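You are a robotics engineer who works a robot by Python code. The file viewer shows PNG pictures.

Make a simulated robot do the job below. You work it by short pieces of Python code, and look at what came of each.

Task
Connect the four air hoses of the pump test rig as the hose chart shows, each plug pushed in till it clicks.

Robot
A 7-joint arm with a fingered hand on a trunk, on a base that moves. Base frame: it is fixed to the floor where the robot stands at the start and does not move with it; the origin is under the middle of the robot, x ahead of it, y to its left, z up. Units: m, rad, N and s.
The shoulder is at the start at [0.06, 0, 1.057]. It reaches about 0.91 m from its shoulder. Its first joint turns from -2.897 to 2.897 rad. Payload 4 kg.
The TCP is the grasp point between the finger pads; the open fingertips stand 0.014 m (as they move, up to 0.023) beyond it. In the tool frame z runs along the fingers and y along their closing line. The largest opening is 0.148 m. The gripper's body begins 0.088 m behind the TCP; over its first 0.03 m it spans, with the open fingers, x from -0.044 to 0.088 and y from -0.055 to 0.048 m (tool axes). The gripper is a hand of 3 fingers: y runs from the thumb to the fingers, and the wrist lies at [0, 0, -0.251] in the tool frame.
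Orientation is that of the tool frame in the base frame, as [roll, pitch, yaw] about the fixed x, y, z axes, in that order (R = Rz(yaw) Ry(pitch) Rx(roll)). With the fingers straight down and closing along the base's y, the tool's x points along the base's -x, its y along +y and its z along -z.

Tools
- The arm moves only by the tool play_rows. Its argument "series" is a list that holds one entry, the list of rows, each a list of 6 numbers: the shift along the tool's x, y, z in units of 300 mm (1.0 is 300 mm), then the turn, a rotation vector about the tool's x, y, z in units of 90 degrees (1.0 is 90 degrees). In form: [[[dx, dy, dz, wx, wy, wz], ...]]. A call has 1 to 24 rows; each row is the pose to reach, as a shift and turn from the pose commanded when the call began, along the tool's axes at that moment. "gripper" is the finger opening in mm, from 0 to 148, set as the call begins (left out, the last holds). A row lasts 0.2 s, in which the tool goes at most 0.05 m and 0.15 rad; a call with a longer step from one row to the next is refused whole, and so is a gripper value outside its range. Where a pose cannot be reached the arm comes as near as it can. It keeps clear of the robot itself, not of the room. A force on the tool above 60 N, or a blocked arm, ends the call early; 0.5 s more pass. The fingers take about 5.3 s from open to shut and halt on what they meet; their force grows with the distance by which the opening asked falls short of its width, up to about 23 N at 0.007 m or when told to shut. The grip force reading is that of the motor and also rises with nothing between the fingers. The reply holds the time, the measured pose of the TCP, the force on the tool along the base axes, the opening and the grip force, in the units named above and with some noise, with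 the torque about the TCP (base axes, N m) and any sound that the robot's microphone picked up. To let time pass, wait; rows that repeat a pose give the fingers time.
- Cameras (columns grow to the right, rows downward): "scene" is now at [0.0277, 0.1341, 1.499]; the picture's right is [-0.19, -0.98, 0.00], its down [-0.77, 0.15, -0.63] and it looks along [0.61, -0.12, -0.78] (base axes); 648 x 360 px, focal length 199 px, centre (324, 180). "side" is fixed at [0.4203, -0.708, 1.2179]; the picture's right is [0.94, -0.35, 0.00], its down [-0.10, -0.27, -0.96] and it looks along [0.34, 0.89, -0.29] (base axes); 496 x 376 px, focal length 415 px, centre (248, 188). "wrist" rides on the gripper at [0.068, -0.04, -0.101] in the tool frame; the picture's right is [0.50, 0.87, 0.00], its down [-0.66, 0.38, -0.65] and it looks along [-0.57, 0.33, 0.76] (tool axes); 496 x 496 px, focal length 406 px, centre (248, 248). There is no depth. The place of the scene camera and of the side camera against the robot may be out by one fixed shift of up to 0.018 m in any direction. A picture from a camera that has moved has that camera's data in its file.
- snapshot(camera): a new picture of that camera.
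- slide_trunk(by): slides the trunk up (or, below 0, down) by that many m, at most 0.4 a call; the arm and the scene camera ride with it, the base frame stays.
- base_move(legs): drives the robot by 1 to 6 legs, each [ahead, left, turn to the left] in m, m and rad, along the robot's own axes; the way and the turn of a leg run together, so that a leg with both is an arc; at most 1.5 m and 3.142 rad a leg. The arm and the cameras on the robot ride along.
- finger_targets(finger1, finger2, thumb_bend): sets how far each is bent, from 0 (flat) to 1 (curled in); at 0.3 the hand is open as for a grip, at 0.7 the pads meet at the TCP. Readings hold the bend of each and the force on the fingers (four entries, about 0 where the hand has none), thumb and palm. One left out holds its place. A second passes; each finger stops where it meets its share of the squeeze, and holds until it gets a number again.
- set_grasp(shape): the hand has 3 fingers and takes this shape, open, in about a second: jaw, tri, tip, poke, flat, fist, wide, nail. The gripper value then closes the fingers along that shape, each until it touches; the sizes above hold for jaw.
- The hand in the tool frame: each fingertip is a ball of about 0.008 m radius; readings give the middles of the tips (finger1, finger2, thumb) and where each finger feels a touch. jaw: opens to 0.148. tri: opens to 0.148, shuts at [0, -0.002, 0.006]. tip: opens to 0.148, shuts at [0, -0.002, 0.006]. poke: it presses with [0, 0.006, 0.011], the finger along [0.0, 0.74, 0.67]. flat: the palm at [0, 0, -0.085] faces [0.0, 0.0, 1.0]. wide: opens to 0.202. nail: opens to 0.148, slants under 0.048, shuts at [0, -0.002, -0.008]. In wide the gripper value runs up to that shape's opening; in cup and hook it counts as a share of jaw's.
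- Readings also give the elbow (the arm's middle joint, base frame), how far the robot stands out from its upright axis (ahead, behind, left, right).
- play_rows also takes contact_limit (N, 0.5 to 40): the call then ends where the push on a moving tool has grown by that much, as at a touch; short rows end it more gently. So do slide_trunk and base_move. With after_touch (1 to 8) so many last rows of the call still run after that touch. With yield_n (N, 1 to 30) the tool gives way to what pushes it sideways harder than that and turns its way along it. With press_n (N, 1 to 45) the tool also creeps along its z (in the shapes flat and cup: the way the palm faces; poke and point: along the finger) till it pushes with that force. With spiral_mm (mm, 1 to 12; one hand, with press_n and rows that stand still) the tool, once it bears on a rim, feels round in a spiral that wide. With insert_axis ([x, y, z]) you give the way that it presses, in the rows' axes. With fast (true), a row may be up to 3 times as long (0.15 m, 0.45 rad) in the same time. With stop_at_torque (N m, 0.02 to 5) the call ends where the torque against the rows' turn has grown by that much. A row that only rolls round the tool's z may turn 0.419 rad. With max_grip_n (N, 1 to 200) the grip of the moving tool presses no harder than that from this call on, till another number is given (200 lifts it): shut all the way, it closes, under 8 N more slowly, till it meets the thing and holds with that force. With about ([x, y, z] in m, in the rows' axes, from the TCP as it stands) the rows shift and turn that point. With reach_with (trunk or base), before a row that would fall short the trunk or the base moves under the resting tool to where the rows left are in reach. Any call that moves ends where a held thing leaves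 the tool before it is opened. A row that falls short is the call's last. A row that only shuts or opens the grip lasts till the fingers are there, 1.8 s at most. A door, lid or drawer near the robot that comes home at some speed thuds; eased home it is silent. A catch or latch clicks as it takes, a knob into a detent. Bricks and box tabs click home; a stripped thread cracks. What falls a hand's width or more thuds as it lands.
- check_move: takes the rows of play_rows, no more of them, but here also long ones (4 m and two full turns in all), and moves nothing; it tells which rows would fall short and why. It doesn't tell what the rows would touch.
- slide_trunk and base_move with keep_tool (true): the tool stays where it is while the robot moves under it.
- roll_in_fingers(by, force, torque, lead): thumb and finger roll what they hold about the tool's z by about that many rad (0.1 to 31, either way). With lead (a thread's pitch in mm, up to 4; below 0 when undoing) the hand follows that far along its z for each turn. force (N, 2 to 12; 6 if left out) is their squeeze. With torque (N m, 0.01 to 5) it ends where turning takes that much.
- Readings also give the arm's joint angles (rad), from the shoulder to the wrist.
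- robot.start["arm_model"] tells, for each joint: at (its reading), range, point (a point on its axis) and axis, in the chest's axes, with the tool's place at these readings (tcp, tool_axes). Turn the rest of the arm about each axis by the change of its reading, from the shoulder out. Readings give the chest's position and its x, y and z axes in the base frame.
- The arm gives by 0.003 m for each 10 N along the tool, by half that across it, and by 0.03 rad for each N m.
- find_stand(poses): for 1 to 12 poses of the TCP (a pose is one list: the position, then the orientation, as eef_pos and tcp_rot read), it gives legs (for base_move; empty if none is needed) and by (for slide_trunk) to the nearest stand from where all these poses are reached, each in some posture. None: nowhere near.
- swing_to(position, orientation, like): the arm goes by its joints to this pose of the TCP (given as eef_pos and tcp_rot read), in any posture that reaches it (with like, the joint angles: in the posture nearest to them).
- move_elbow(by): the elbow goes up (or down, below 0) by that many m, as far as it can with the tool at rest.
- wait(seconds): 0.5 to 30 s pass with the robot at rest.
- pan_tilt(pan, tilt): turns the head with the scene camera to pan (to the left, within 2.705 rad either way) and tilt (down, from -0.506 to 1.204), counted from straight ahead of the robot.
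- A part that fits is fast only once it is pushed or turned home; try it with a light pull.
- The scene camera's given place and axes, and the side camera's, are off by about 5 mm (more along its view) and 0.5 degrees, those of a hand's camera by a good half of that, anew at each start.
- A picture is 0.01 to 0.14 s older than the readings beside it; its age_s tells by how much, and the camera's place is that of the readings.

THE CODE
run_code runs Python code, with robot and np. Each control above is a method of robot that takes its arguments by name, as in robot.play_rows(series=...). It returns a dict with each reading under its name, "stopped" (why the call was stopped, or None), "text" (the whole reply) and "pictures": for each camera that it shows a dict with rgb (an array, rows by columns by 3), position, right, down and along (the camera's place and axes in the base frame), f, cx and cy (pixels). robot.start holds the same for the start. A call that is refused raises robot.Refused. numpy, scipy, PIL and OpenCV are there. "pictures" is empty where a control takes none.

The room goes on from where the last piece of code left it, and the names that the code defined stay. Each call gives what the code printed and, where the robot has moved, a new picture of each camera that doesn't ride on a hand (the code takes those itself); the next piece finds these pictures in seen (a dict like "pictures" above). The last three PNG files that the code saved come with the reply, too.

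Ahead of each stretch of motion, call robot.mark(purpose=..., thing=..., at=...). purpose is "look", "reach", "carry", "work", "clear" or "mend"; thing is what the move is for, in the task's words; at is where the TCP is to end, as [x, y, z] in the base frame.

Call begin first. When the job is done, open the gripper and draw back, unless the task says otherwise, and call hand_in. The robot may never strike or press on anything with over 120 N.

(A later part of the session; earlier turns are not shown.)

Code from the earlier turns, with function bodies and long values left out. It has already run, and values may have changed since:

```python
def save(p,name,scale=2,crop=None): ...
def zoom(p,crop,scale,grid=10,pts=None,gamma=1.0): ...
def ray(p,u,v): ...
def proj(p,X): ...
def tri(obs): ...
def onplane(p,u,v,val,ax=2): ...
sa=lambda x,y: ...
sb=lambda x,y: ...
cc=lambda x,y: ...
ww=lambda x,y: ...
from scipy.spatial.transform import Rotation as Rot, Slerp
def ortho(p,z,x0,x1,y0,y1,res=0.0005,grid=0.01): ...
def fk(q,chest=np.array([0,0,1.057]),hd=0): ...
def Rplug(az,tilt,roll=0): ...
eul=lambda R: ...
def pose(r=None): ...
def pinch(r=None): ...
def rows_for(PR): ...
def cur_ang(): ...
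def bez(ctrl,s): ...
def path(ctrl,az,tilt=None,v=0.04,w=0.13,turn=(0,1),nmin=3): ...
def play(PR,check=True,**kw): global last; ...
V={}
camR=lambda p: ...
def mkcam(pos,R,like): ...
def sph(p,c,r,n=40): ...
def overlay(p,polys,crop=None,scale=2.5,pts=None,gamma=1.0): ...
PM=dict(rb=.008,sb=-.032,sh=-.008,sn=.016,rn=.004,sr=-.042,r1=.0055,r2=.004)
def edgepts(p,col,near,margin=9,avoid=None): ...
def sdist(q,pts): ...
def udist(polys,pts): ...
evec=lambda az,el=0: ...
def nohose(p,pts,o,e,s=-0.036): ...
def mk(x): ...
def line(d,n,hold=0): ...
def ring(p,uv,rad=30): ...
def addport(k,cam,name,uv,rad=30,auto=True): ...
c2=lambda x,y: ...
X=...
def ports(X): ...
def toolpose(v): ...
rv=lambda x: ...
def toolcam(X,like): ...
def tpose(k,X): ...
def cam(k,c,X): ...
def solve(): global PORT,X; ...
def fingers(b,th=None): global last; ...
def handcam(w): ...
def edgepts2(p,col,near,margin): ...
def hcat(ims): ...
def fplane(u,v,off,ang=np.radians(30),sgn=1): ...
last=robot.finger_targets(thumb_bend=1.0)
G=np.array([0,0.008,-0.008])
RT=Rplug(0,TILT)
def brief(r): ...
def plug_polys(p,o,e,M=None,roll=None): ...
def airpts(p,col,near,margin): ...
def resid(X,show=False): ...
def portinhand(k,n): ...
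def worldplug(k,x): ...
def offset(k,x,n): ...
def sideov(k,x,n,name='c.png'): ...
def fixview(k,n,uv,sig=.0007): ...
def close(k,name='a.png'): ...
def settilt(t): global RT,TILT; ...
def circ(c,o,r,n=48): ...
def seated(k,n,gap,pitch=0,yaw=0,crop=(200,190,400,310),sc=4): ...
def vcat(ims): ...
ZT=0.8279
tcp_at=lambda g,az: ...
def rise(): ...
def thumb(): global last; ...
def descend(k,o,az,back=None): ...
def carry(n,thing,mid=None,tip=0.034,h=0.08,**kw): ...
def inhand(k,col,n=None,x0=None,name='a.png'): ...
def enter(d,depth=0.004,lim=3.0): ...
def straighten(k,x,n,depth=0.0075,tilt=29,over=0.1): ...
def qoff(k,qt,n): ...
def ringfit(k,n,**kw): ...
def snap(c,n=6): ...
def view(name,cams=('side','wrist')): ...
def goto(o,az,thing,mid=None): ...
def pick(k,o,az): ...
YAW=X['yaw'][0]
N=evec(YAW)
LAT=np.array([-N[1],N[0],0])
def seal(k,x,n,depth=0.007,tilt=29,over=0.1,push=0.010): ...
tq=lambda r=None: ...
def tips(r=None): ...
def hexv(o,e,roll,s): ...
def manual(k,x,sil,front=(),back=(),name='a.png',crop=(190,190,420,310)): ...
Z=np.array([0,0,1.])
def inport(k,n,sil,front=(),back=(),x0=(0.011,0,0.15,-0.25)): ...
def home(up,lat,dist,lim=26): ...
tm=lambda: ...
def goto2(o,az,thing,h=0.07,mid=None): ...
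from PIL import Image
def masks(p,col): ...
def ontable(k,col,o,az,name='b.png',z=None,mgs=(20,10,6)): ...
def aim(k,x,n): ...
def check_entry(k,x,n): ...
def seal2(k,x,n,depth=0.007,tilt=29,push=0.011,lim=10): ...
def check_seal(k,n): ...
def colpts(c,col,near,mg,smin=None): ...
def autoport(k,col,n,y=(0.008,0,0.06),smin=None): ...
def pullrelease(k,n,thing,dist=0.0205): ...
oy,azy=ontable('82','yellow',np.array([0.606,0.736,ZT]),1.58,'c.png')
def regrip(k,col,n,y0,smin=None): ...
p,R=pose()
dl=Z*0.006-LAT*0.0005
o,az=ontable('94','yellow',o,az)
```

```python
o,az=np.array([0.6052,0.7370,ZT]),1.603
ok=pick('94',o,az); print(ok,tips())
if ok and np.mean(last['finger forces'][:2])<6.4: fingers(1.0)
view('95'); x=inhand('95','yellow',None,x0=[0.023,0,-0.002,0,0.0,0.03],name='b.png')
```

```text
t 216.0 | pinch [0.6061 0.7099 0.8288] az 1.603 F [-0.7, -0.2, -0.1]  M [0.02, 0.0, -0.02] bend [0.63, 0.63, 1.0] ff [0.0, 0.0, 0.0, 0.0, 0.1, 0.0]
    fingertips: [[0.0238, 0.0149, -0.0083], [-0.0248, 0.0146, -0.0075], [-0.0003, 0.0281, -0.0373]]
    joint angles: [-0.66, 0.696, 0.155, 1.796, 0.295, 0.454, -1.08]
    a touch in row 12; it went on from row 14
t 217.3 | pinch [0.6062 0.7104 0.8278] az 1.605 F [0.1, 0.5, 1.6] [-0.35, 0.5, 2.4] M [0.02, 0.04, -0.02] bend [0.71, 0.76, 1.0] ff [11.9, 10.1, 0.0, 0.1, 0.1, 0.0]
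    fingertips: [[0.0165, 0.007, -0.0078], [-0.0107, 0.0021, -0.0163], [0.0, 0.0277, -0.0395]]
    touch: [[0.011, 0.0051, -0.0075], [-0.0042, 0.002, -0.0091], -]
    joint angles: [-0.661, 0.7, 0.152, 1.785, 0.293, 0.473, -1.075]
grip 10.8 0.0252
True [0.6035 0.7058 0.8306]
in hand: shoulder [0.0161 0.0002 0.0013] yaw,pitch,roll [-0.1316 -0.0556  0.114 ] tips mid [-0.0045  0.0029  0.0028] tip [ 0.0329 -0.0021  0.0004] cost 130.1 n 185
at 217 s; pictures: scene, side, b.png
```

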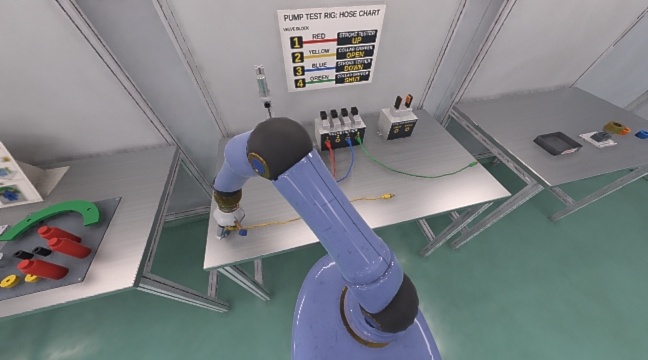

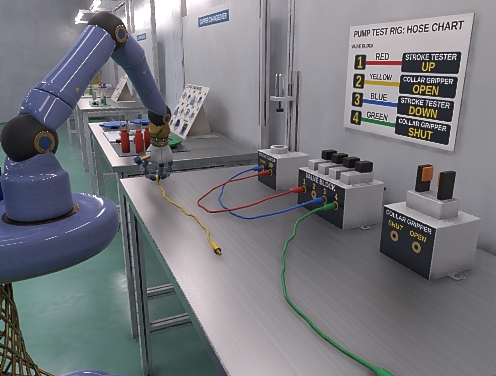

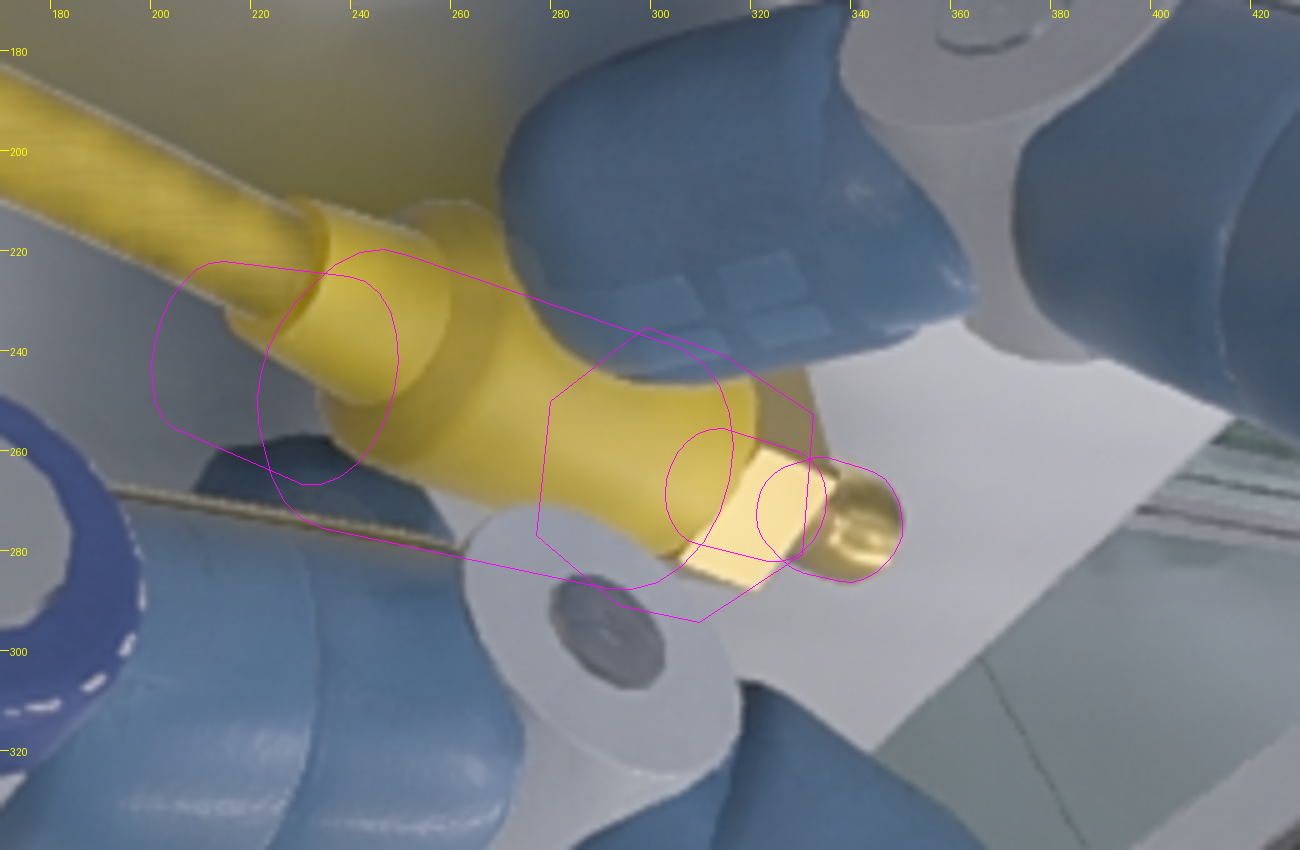

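```python
x=manual('95',np.array([0.022,-0.003,-0.001,-0.25,0,-0.25]),[(230,209.4),(252,215),(216,235),(232,246.6),(258,210),(239,260),(254,267),(266,271),(347,265),(350.4,275),(340,286.4),(332,283.6)],[(321.4,288),(337.2,265.2)],[(306,282),(322.4,259.4)],name='b.png')
def carry2(n,thing,x,mid,h,azh=None):
    global TGT
    azh=YAW if azh is None else azh; tip=x[:3]+PM['sn']*evec(x[3],x[4]); TGT=PORT[n]-N*0.016-rv([0,0,azh])@tip-Z*0.003
    PR=path([pinch()+Z*h]+mid+[TGT-N*0.06+Z*0.03,TGT],azh,v=0.036,w=0.12,turn=(0.06,0.9)); PR=PR+[PR[-1]][:24-len(PR)]
    t=robot.check_move(series=[rows_for(PR)])['text']; print(len(PR),t); assert t.startswith('every row is in reach')
    robot.mark(purpose='carry',thing=thing,at=tcp_at(TGT,azh)); play(PR,check=False)
assert 0.018<x[0]<0.027 and abs(x[3])<0.35
carry2('p2','yellow hose plug to valve block port 2',x,[np.array([0.67,0.36,1.06])],0.18,YAW+0.06)
view('96'); x=inhand('96','yellow','p2',x0=None); d=offset('96',x,'p2'); sideov('96',x,'p2')
```

```text
x [ 0.0217 -0.0023 -0.003  -0.1999 -0.0004 -0.324 ] sd [0.0005 0.0004 0.0004 0.0073 0.0105 0.017 ] tip [ 0.0384 -0.0057 -0.003 ] cost 13.3 mid [-0.0045  0.0029  0.0028]
23 every row is in reach
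fingertips at the last pose, as now bent (base frame): [[0.894, 0.247, 0.875], [0.89, 0.219, 0.881], [0.906, 0.232, 0.912]]
t 222.1 | pinch [0.8976 0.2328 0.8753] az 0.128 F [0.3, 0.1, -0.4]  M [0.03, 0.0, 0.01] bend [0.7, 0.76, 1.0] ff [9.8, 9.7, 0.1, 0.0, 0.1, 0.0]
    fingertips: [[0.0167, 0.0078, -0.0071], [-0.0102, 0.0031, -0.0168], [0.0011, 0.027, -0.0405]]
    touch: [[0.0112, 0.0065, -0.0079], [-0.0029, 0.0022, -0.0097], -]
    joint angles: [-0.058, 0.803, -0.319, 1.435, 0.51, 0.674, -0.613]
ring 96 [369.969  287.8687] shift [ 0.0007 -0.0011  0.0006] R 0.01110 n 72 cost 6.1
in hand: shoulder [ 0.0207 -0.0042 -0.0022] yaw,pitch,roll [-0.3044  0.0312 -0.4502] tips mid [-0.0036  0.0032  0.003 ] tip [ 0.0369 -0.0093 -0.0017] cost 30.5 n 147
port - tip (ahead,left,up) [0.0154 0.0032 0.0008] plug yaw,pitch [-0.24   0.034]
at 222 s; pictures: scene, side, b.png, a.png, c.png
```

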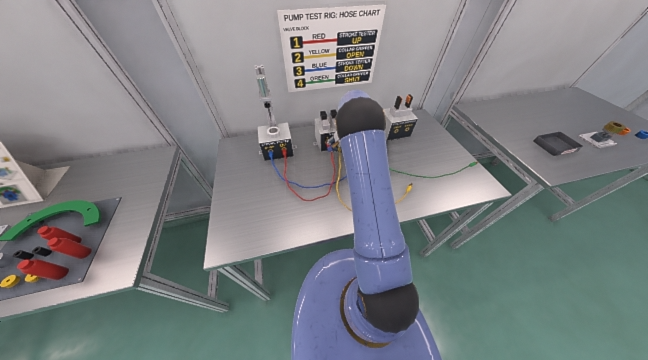

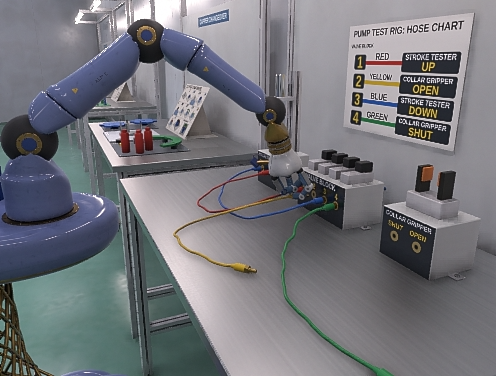

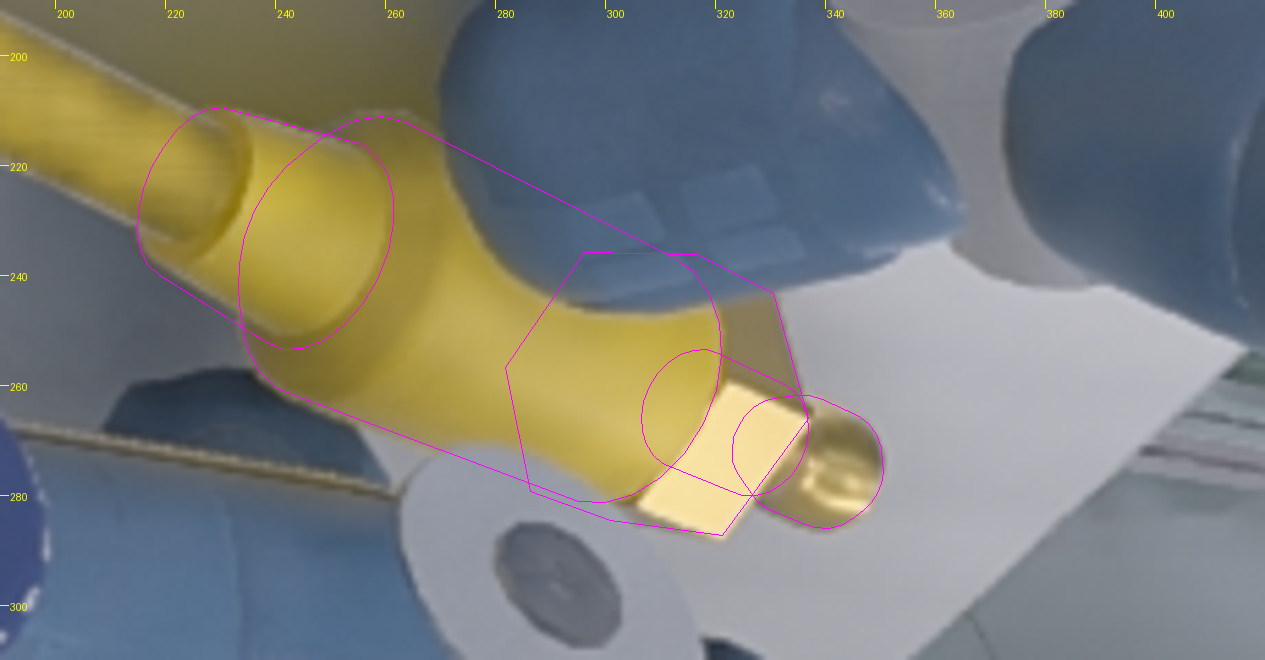

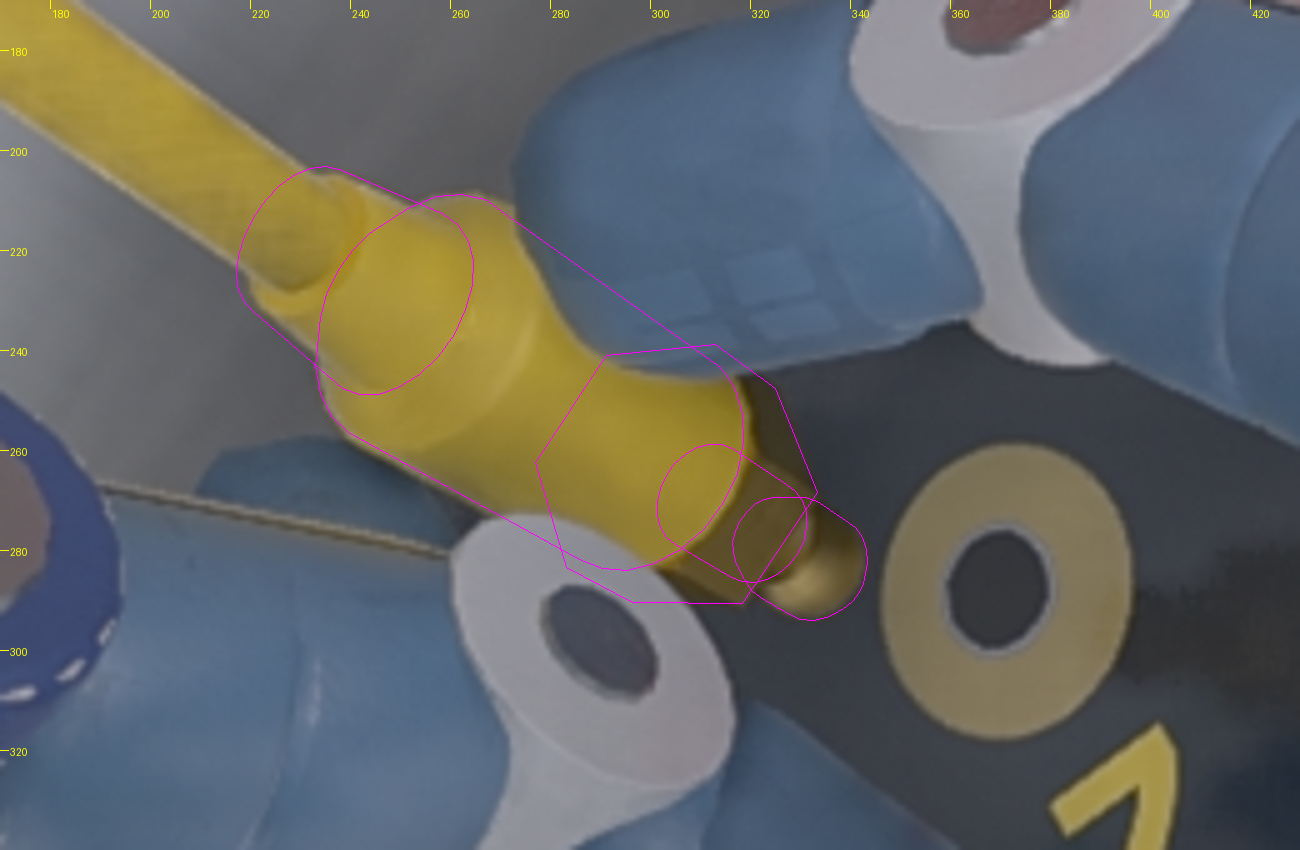

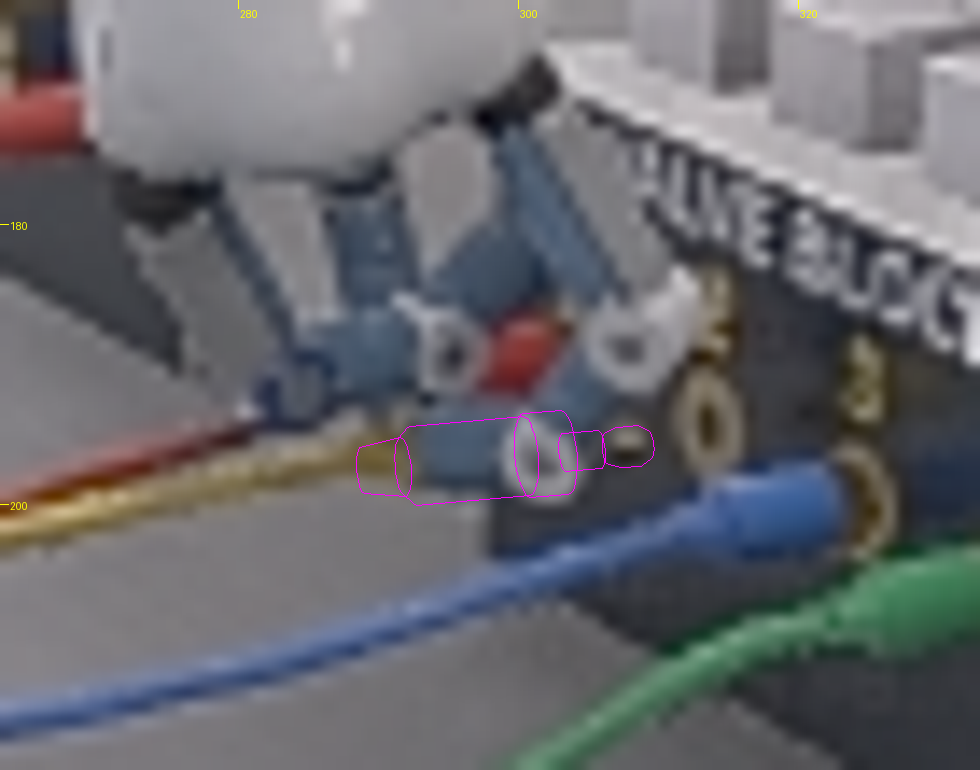

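```python
lag=TGT-pinch(); print('lag',lag)
robot.mark(purpose='work',thing='yellow hose plug into valve block port 2',at=tcp_at(PORT['p2']-N*0.028,YAW))
enter(aim('96',x,'p2')-Z*np.clip(0.7*lag[2],-.0015,.0015),0.0045); check_entry('97',x,'p2')
```

```text
lag [-0.0007 -0.0021 -0.0006]
t 223.9 | pinch [0.9127 0.2342 0.8787] az 0.128 F [-1.1, -0.5, 0.3]  M [0.09, -0.05, 0.0] bend [0.7, 0.76, 1.0] ff [12.0, 10.3, 0.0, 0.0, 0.0, 0.1]
    fingertips: [[0.0167, 0.0078, -0.0071], [-0.0102, 0.0031, -0.0168], [0.0011, 0.027, -0.0405]]
    touch: [[0.0107, 0.006, -0.008], [-0.0034, 0.0013, -0.0103], -]
    joint angles: [-0.058, 0.836, -0.321, 1.368, 0.504, 0.705, -0.59]
    stopped in row 6: the force on the tool changed by as much as was asked; the commanded pose now lies on the row's line, as far along as the tool got
ring 97 [341.9337 280.3808] shift [-0.0001 -0.0005 -0.0003] R 0.01110 n 59 cost 9.2
port - tip (ahead,left,up) [ 0.002   0.0018 -0.0012] plug yaw,pitch [-0.24   0.037]
at 224 s; pictures: scene, side, a.png, b.png
```

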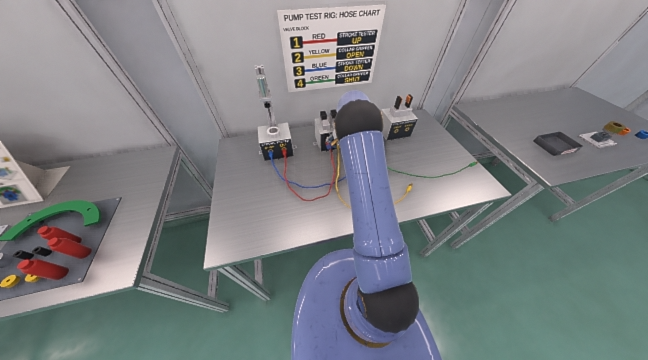

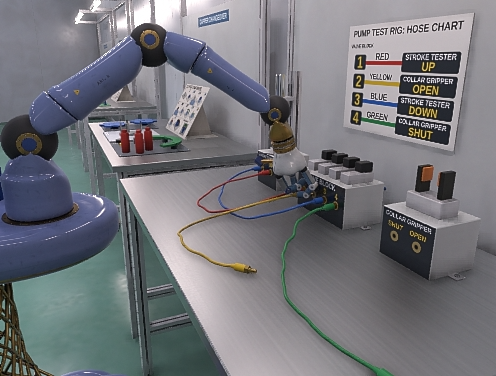

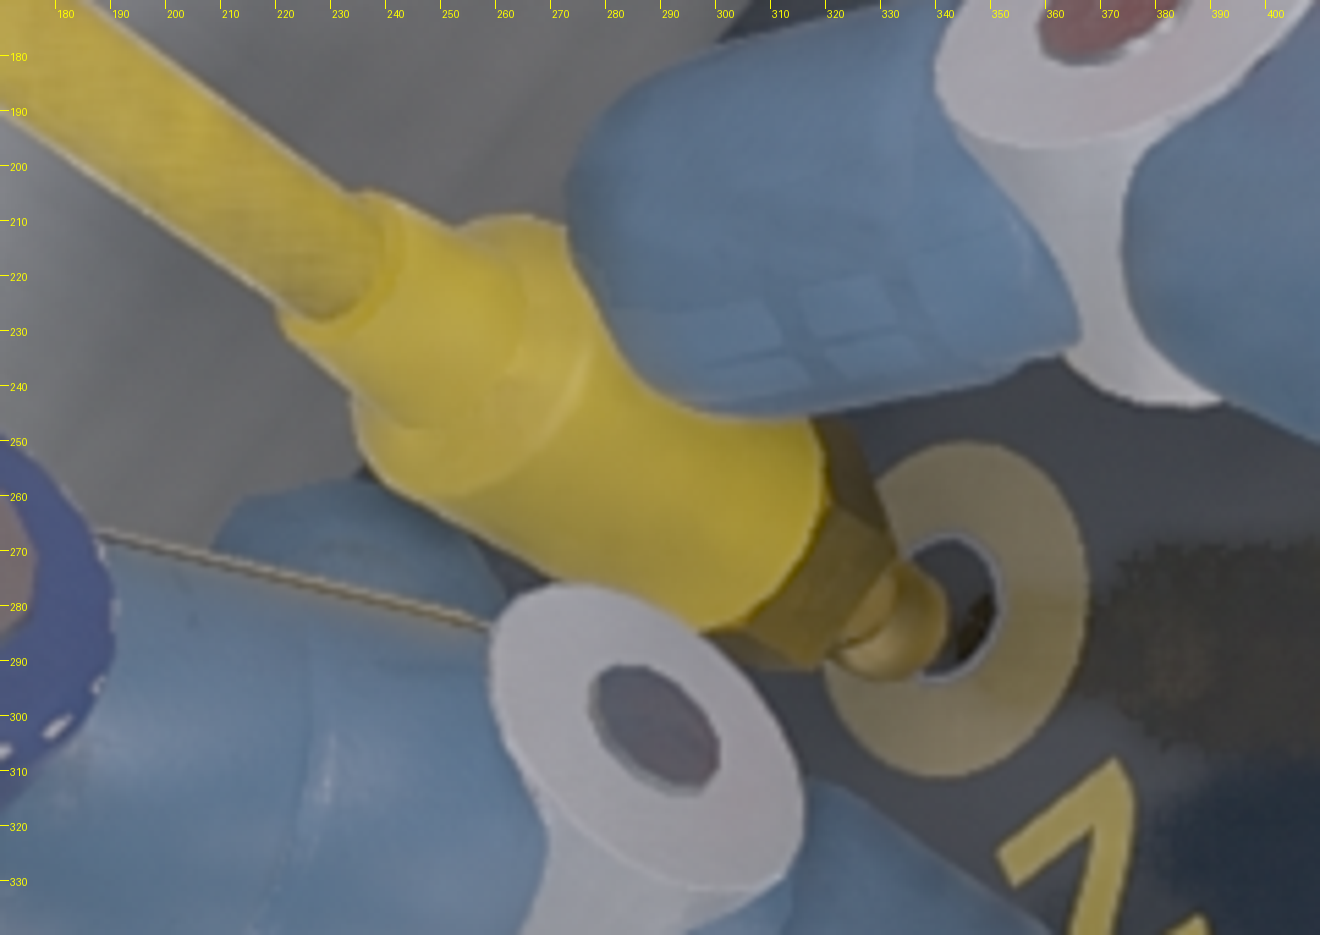

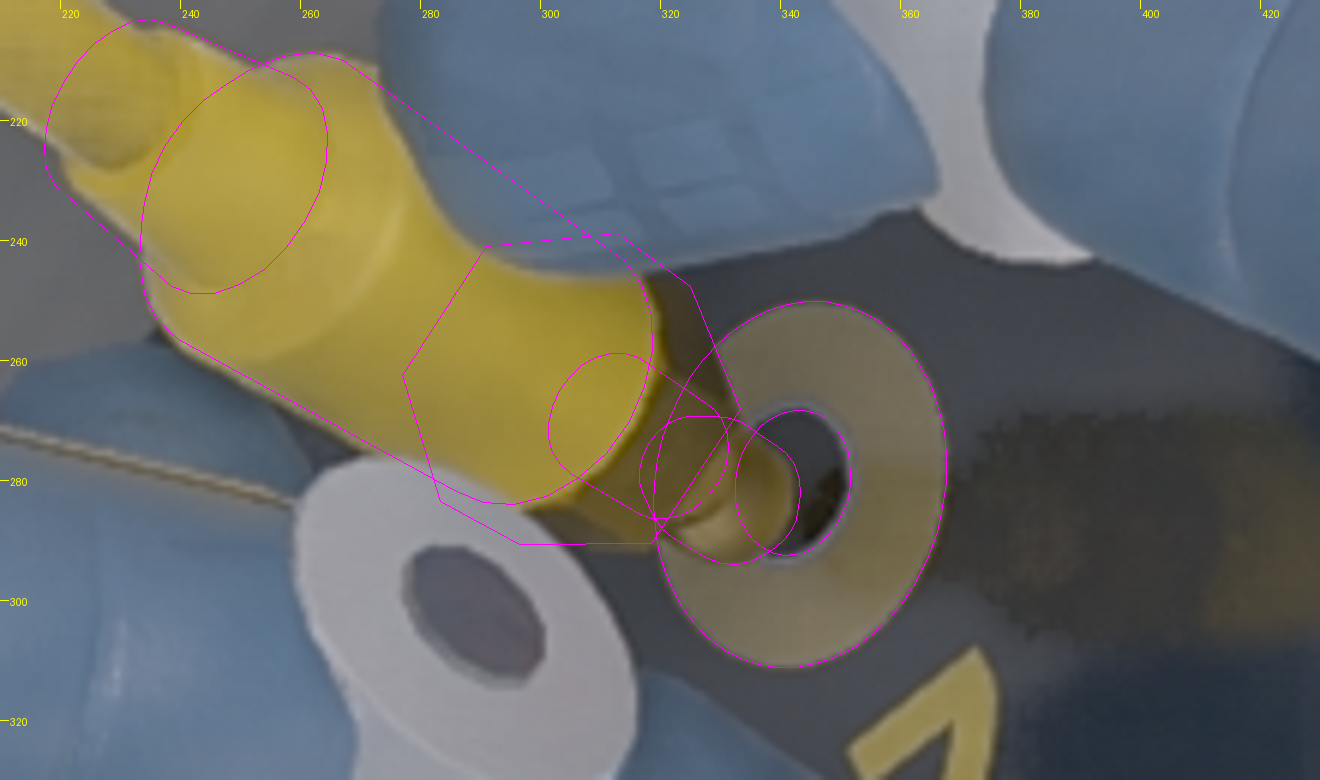

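```python
w=V['97']['wrist']; t=toolcam(X,w); save(w,'a.png',2)
def onpl(u,v,nrm,off):
    r=ray(t,u,v); r=r[1] if isinstance(r,tuple) else r; c=t['position']; return c+r*(off-c@nrm)/(r@nrm)
wv=np.array([0.5,-0.866,0]); f1=np.array(last['fingertips'][0]); off=f1@wv
J=onpl(371,173,wv,off+0.0085)-wv*0.0085; print('tip',f1,'joint',J,np.linalg.norm(J-f1))
print('disc r',np.linalg.norm(onpl(340,183,wv,off+0.0085)-J-wv*.0085),np.linalg.norm(onpl(362,196.5,wv,off+0.0085)-J-wv*.0085))
def fpts(f,J,wv,r=0.0085):
    u=np.cross(wv,[0,0,1.]); a=np.linspace(0,2*np.pi,36); c=np.outer(np.cos(a),u)+np.outer(np.sin(a),[0,0,1]); P=[J+wv*s+r*c for s in np.linspace(-.0085,.0085,5)]
    rng=np.random.default_rng(0); s=rng.normal(size=(300,3)); s/=np.linalg.norm(s,axis=1)[:,None]
    return np.vstack(P+[f+(J-f)*k+0.008*s for k in np.linspace(0,1,6)])
def clear(P,n):
    q=P-PORT[n]; s=-(q@N); r=np.hypot(q@LAT,q[:,2]); d=lambda s0,r0:np.where((s>s0)&(r>r0),np.hypot(s-s0,r-r0),np.maximum(s-s0,r-r0))
    return round(1000*d(0.032,0.0078).min(),1),round(1000*d(0.040,0.004).min(),1)
FP=fpts(f1,J,wv); p,R=tpose('97',X); print('now',clear(p+FP@R.T,'p1'))
tipt=RT.T@(x[:3]+0.015*evec(x[3],x[4]))+G
for roll in (0,.1,.15,.2):
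    Q=rv(N*roll)@R; pp=PORT['p2']+N*0.003-Q@tipt; print('entry roll',roll,clear(pp+FP@Q.T,'p1'))
qq=tq()
for roll in (0,.05,.1,.15):
    Q=Rplug(YAW,np.radians(29),roll); print('seal roll',roll,[clear(PORT['p2']-N*s-Q@qq+FP@Q.T,'p1') for s in (0.033,0.022)])
```

```text
tip [ 0.0167  0.0078 -0.0071] joint [ 0.0344  0.018  -0.0148] 0.021870293612263638
disc r 0.007426893693954275 0.007834565880975636
now (np.float64(0.9), np.float64(0.6))
entry roll 0 (np.float64(-2.9), np.float64(-1.2))
entry roll 0.1 (np.float64(-0.7), np.float64(3.1))
entry roll 0.15 (np.float64(1.5), np.float64(5.3))
entry roll 0.2 (np.float64(3.7), np.float64(7.5))
seal roll 0 [(np.float64(2.9), np.float64(6.7)), (np.float64(2.9), np.float64(6.7))]
seal roll 0.05 [(np.float64(4.2), np.float64(8.0)), (np.float64(4.2), np.float64(8.0))]
seal roll 0.1 [(np.float64(5.7), np.float64(9.5)), (np.float64(5.7), np.float64(9.5))]
seal roll 0.15 [(np.float64(7.1), np.float64(10.9)), (np.float64(7.1), np.float64(10.9))]
at 224 s; pictures: a.png
```

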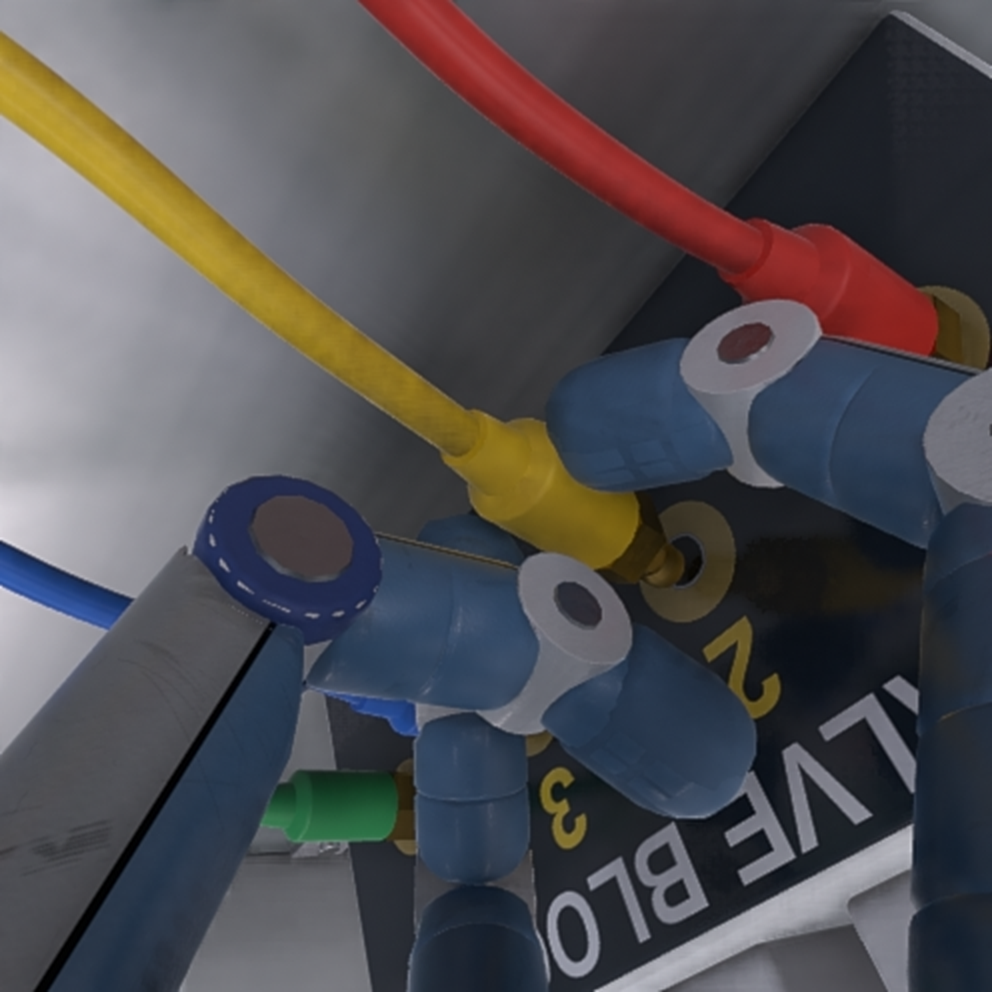

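```python
p,R=tpose('97',X); dk=PORT['p2']-N*0.0035-(p+R@tipt); dk[2]+=0.0008; print(dk@N,dk@LAT,dk[2])
p0,R0=pose(); c=p0+R0@tipt; PR=[]
for u,v in ((.15,0),(.45,.2),(.75,.6),(.94,.9),(1,1)):
    Q=rv(N*0.2*u)@R0; PR.append((c+dk*v-Q@tipt,Q))
play(PR,check=False); check_entry('98',x,'p2'); sideov('98',x,'p2')
```

```text
0.0004762344078093857 0.0013154950315414078 -0.0003705438632253484
t 225.2 | pinch [0.9121 0.2344 0.8783] az 0.127 F [-0.2, 0.4, -0.2]  M [-0.02, 0.02, 0.02] bend [0.7, 0.76, 1.0] ff [9.8, 9.8, 0.0, 0.0, 0.0, 0.0]
    fingertips: [[0.0167, 0.0078, -0.0071], [-0.0102, 0.0031, -0.0168], [0.0011, 0.027, -0.0405]]
    touch: [[0.0103, 0.0057, -0.0084], [-0.0022, 0.0016, -0.0109], -]
    joint angles: [0.101, 0.857, -0.19, 1.316, 0.625, 0.806, -0.695]
ring 98 [338.8124 284.517 ] shift [ 0.0004  0.0001 -0.0002] R 0.01110 n 54 cost 8.0
port - tip (ahead,left,up) [ 0.0016  0.0002 -0.0005] plug yaw,pitch [-0.245 -0.008]
at 225 s; pictures: scene, side, a.png, b.png, c.png
```

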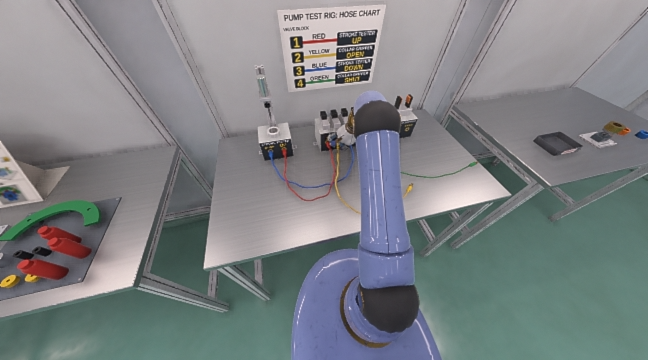

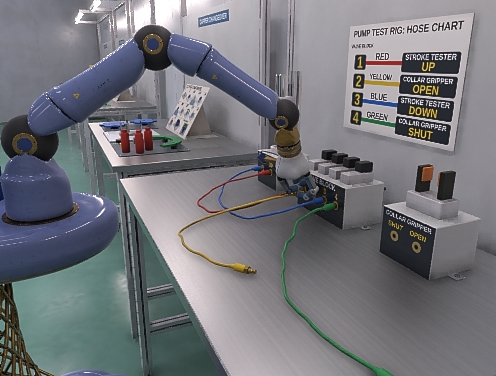

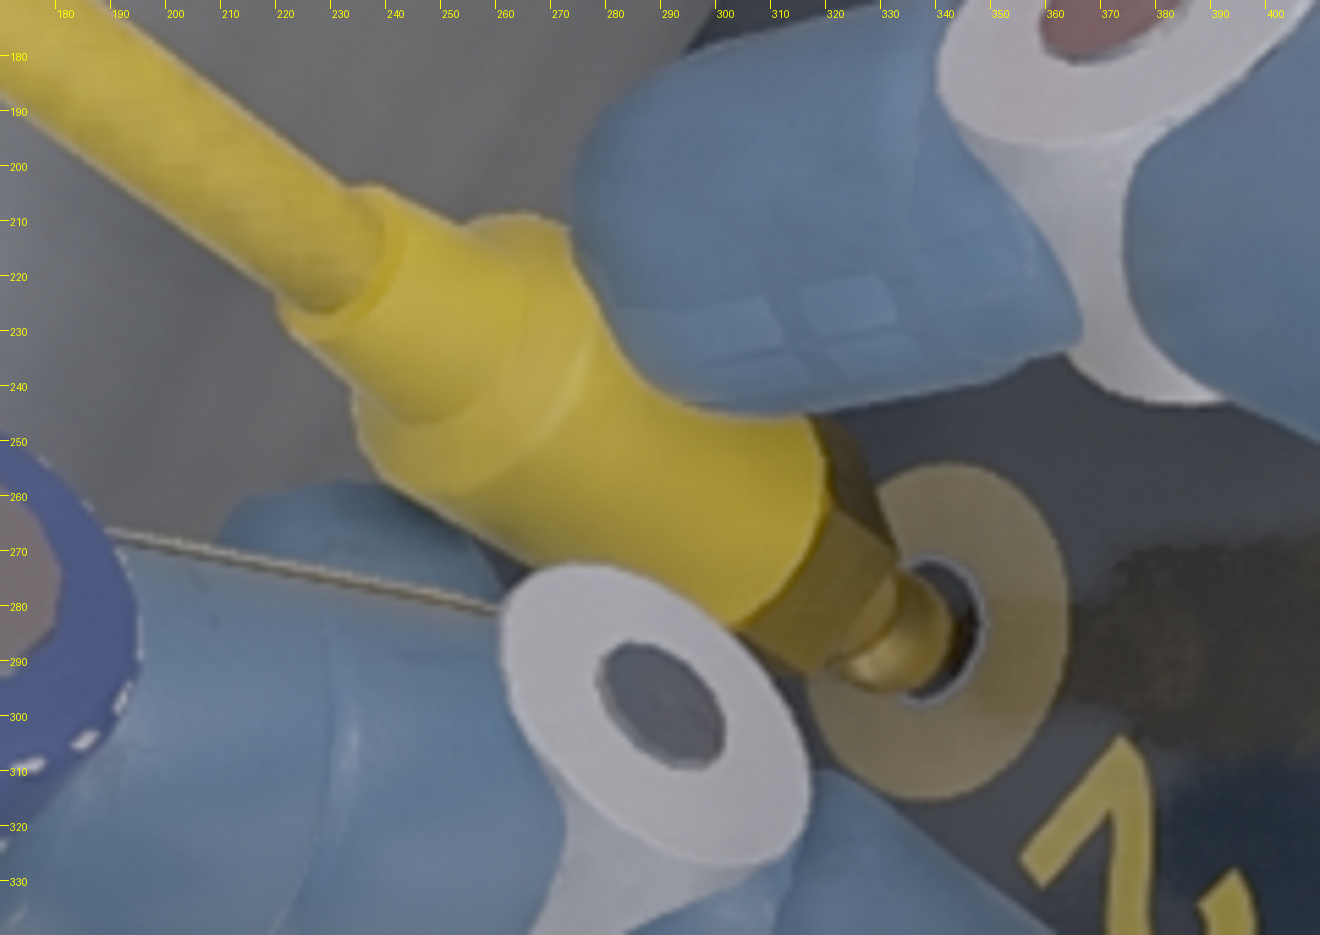

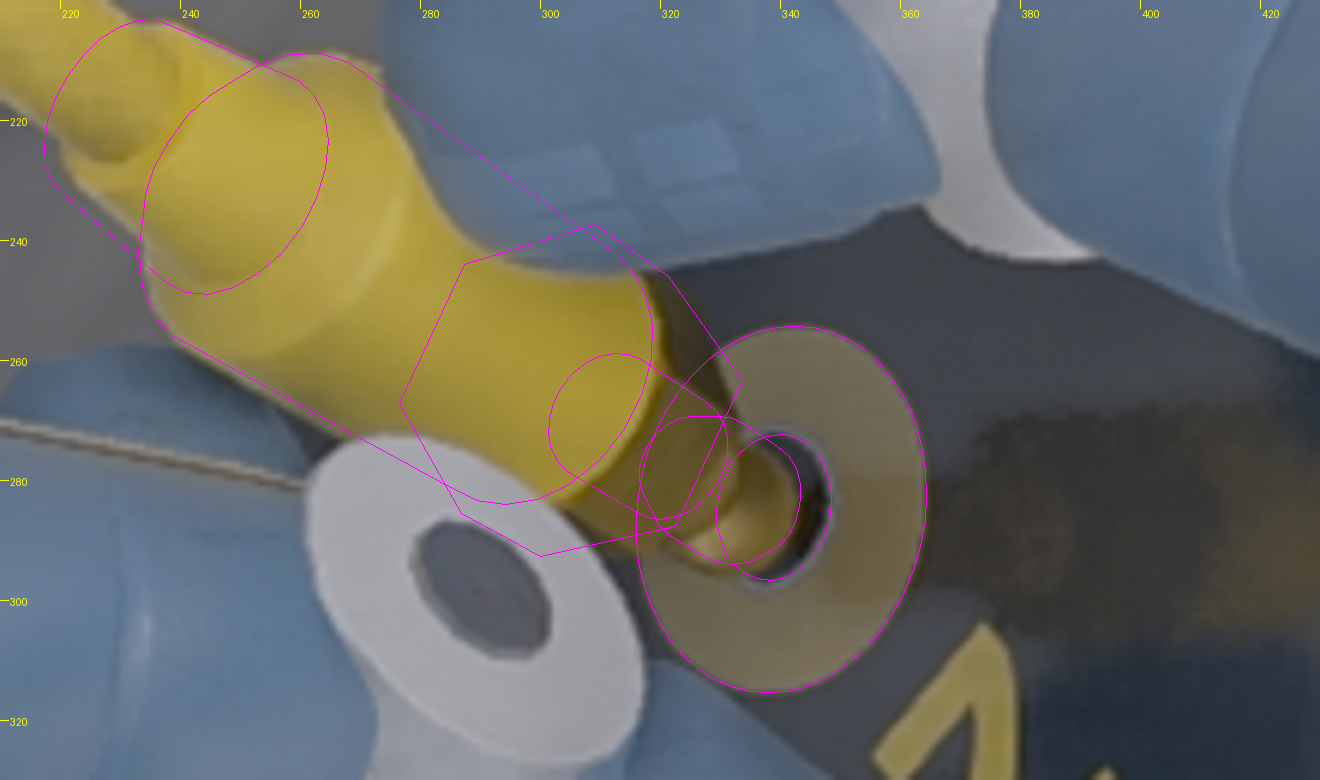

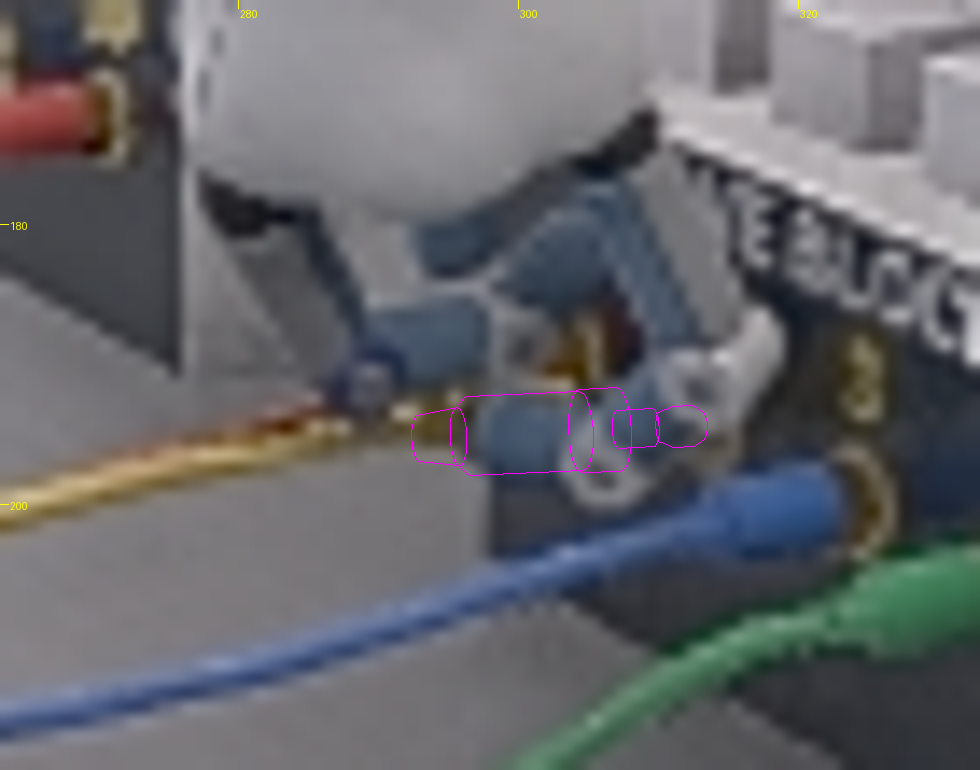

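```python
play(line(N*0.0062-LAT*0.0004-Z*0.0005,3,1),check=False,contact_limit=3.5); check_entry('99',x,'p2')
```

```text
t 226.3 | pinch [0.9161 0.2364 0.8777] az 0.127 F [-0.6, 0.5, -0.2]  M [0.01, 0.01, -0.03] bend [0.7, 0.76, 1.0] ff [9.9, 9.9, 0.0, 0.0, 0.1, 0.0]
    fingertips: [[0.0167, 0.0078, -0.0071], [-0.0099, 0.0011, -0.0169], [0.0011, 0.027, -0.0405]]
    touch: [[0.0108, 0.0069, -0.0075], [-0.0015, 0.0021, -0.0096], -]
    joint angles: [0.099, 0.873, -0.194, 1.288, 0.621, 0.817, -0.682]
ring 99 [329.7581 285.3608] shift [ 0.0003 -0.0006  0.0002] R 0.01110 n 37 cost 3.0
port - tip (ahead,left,up) [-0.0028 -0.0007 -0.0002] plug yaw,pitch [-0.246 -0.007]
at 226 s; pictures: scene, side, a.png, b.png
```

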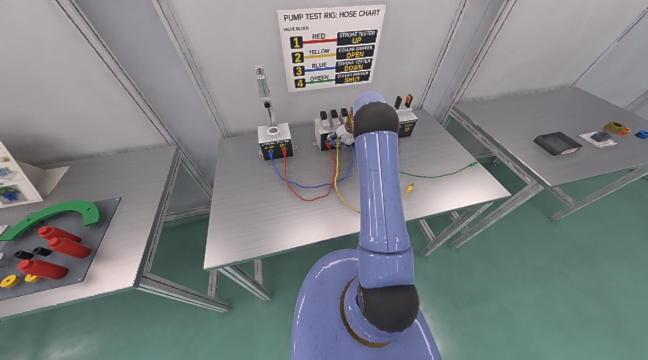

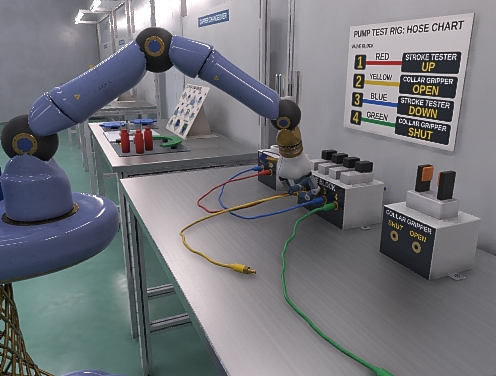

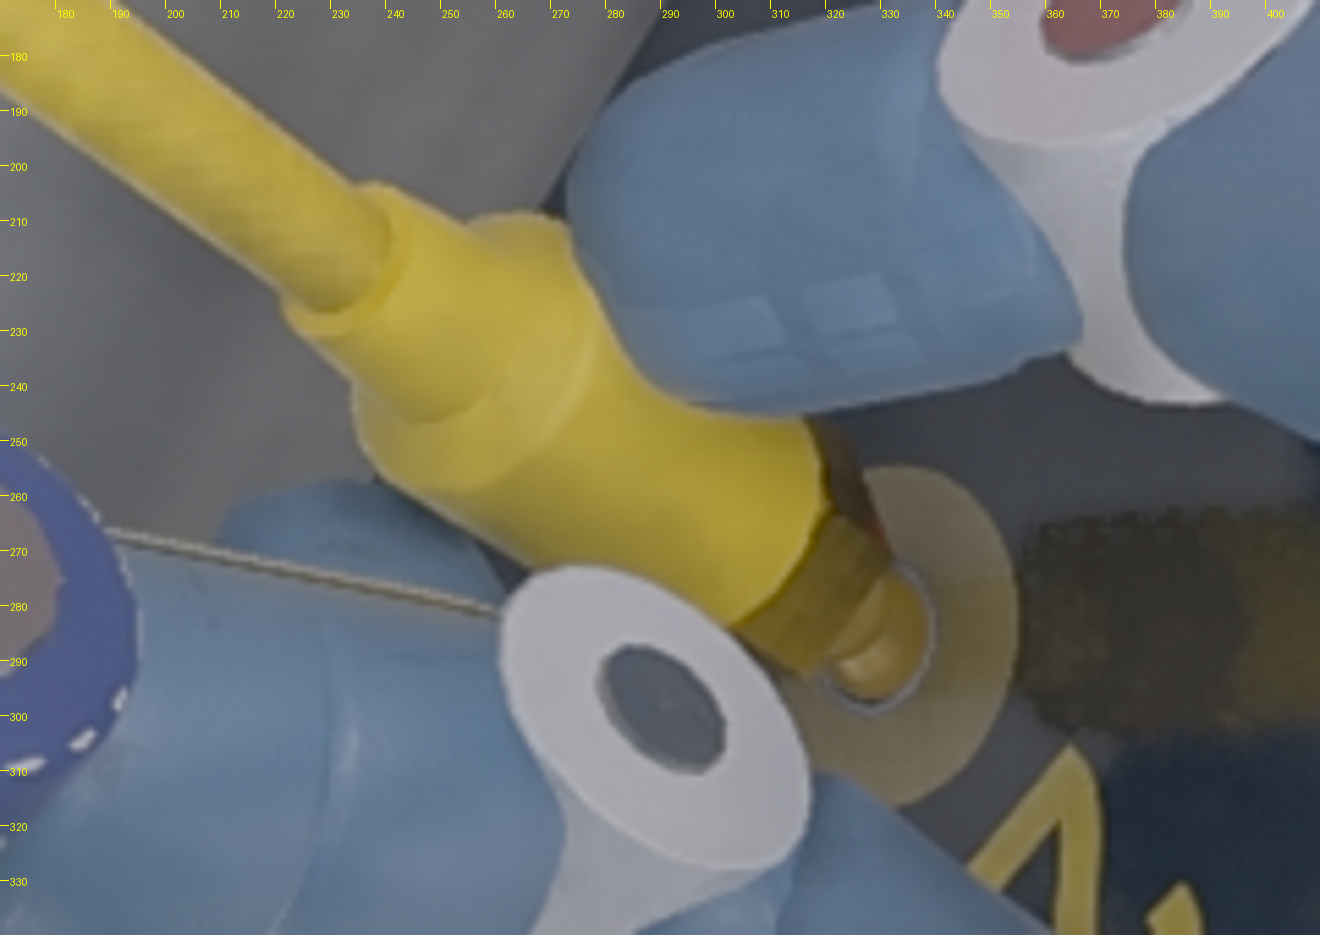

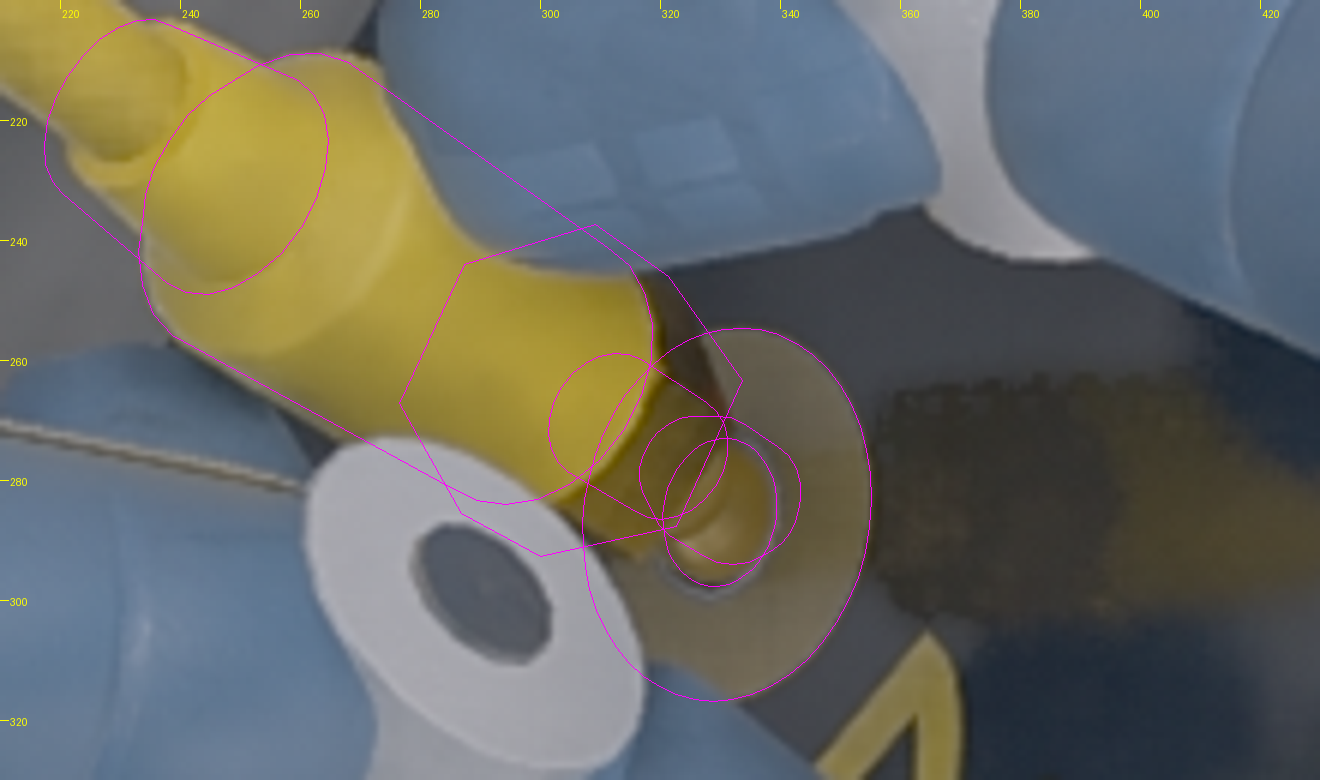

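```python
def seal2(k,x,n,depth=0.008,tilt=29,push=0.010,lim=12,roll=0,daz=0,up=0.0008):
    mid=((np.array(V[k]['r']['fingertips'])[:2]-G)@RT.T).mean(0); e=evec(x[3],x[4]); s=(mid[0]+0.002-x[0])/e[0]; q=x[:3]+e*s; L=PM['sn']-s
    qt=RT.T@q+G; p,R=tpose(k,X); q0=p+R@qt; dq=PORT[n]-N*(L-depth)+Z*up-q0; print('L %.4f move'%L,[round(float(z),4) for z in (dq@N,dq@LAT,dq[2])])
    p,R0=pose(); c=p+R0@qt; w=Rot.from_matrix(Rplug(YAW+daz,np.radians(tilt),roll)@R.T).as_rotvec(); PR=[]; dn=N*(dq@N); dl=dq-dn
    for f,u,t,a in ((.55,.08,0,0),(.9,.38,.05,0),(1,.76,.2,0),(1,1,.45,.08),(1,1,.7,.25),(1,1,.9,.45),(1,1,1,.66),(1,1,1,.86),(1,1,1,1),(1,1,1,1)):
        Q=rv(w*t)@R0; PR.append((c+dn*f+dl*u+N*push*a-Q@qt,Q))
    play(PR,check=False,contact_limit=lim); settilt(tilt); return qt,L
qt,L=seal2('99',x,'p2',roll=0.07,daz=0.02); check_seal('100','p2')
a=np.asarray(V['100']['wrist']['rgb'],np.float32); Image.fromarray(np.clip((a.max(2)-a.min(2))*2,0,255).astype(np.uint8)[170:340,170:410]).resize((960,680)).save('c.png')
```

```text
L 0.0414 move [0.004, -0.0109, 0.0003]
t 228.5 | pinch [0.9295 0.2255 0.8781] az 0.093 F [-7.0, -0.6, -2.1]  M [0.01, -0.08, 0.06] bend [0.71, 0.77, 1.0] ff [10.5, 10.8, 0.0, 0.0, 0.0, 0.0]
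    fingertips: [[0.0176, 0.0019, -0.0078], [-0.01, 0.0007, -0.0185], [0.0011, 0.027, -0.0405]]
    touch: [[0.0122, 0.0024, -0.0094], [-0.0021, 0.0025, -0.011], -]
    joint angles: [0.073, 0.805, -0.169, 1.463, 0.663, 0.489, -0.761]
ring 100 [318.8518 242.2856] shift [ 0.0008 -0.0005  0.0002] R 0.01110 n 32 cost 3.5
port - pinch point [ 0.0243  0.0007 -0.0005]
port - pinch point [ 0.0283 -0.001  -0.0033]
port - pinch point [ 0.0307  0.0005 -0.0052]
at 229 s; pictures: scene, side, a.png, b.png, c.png
```

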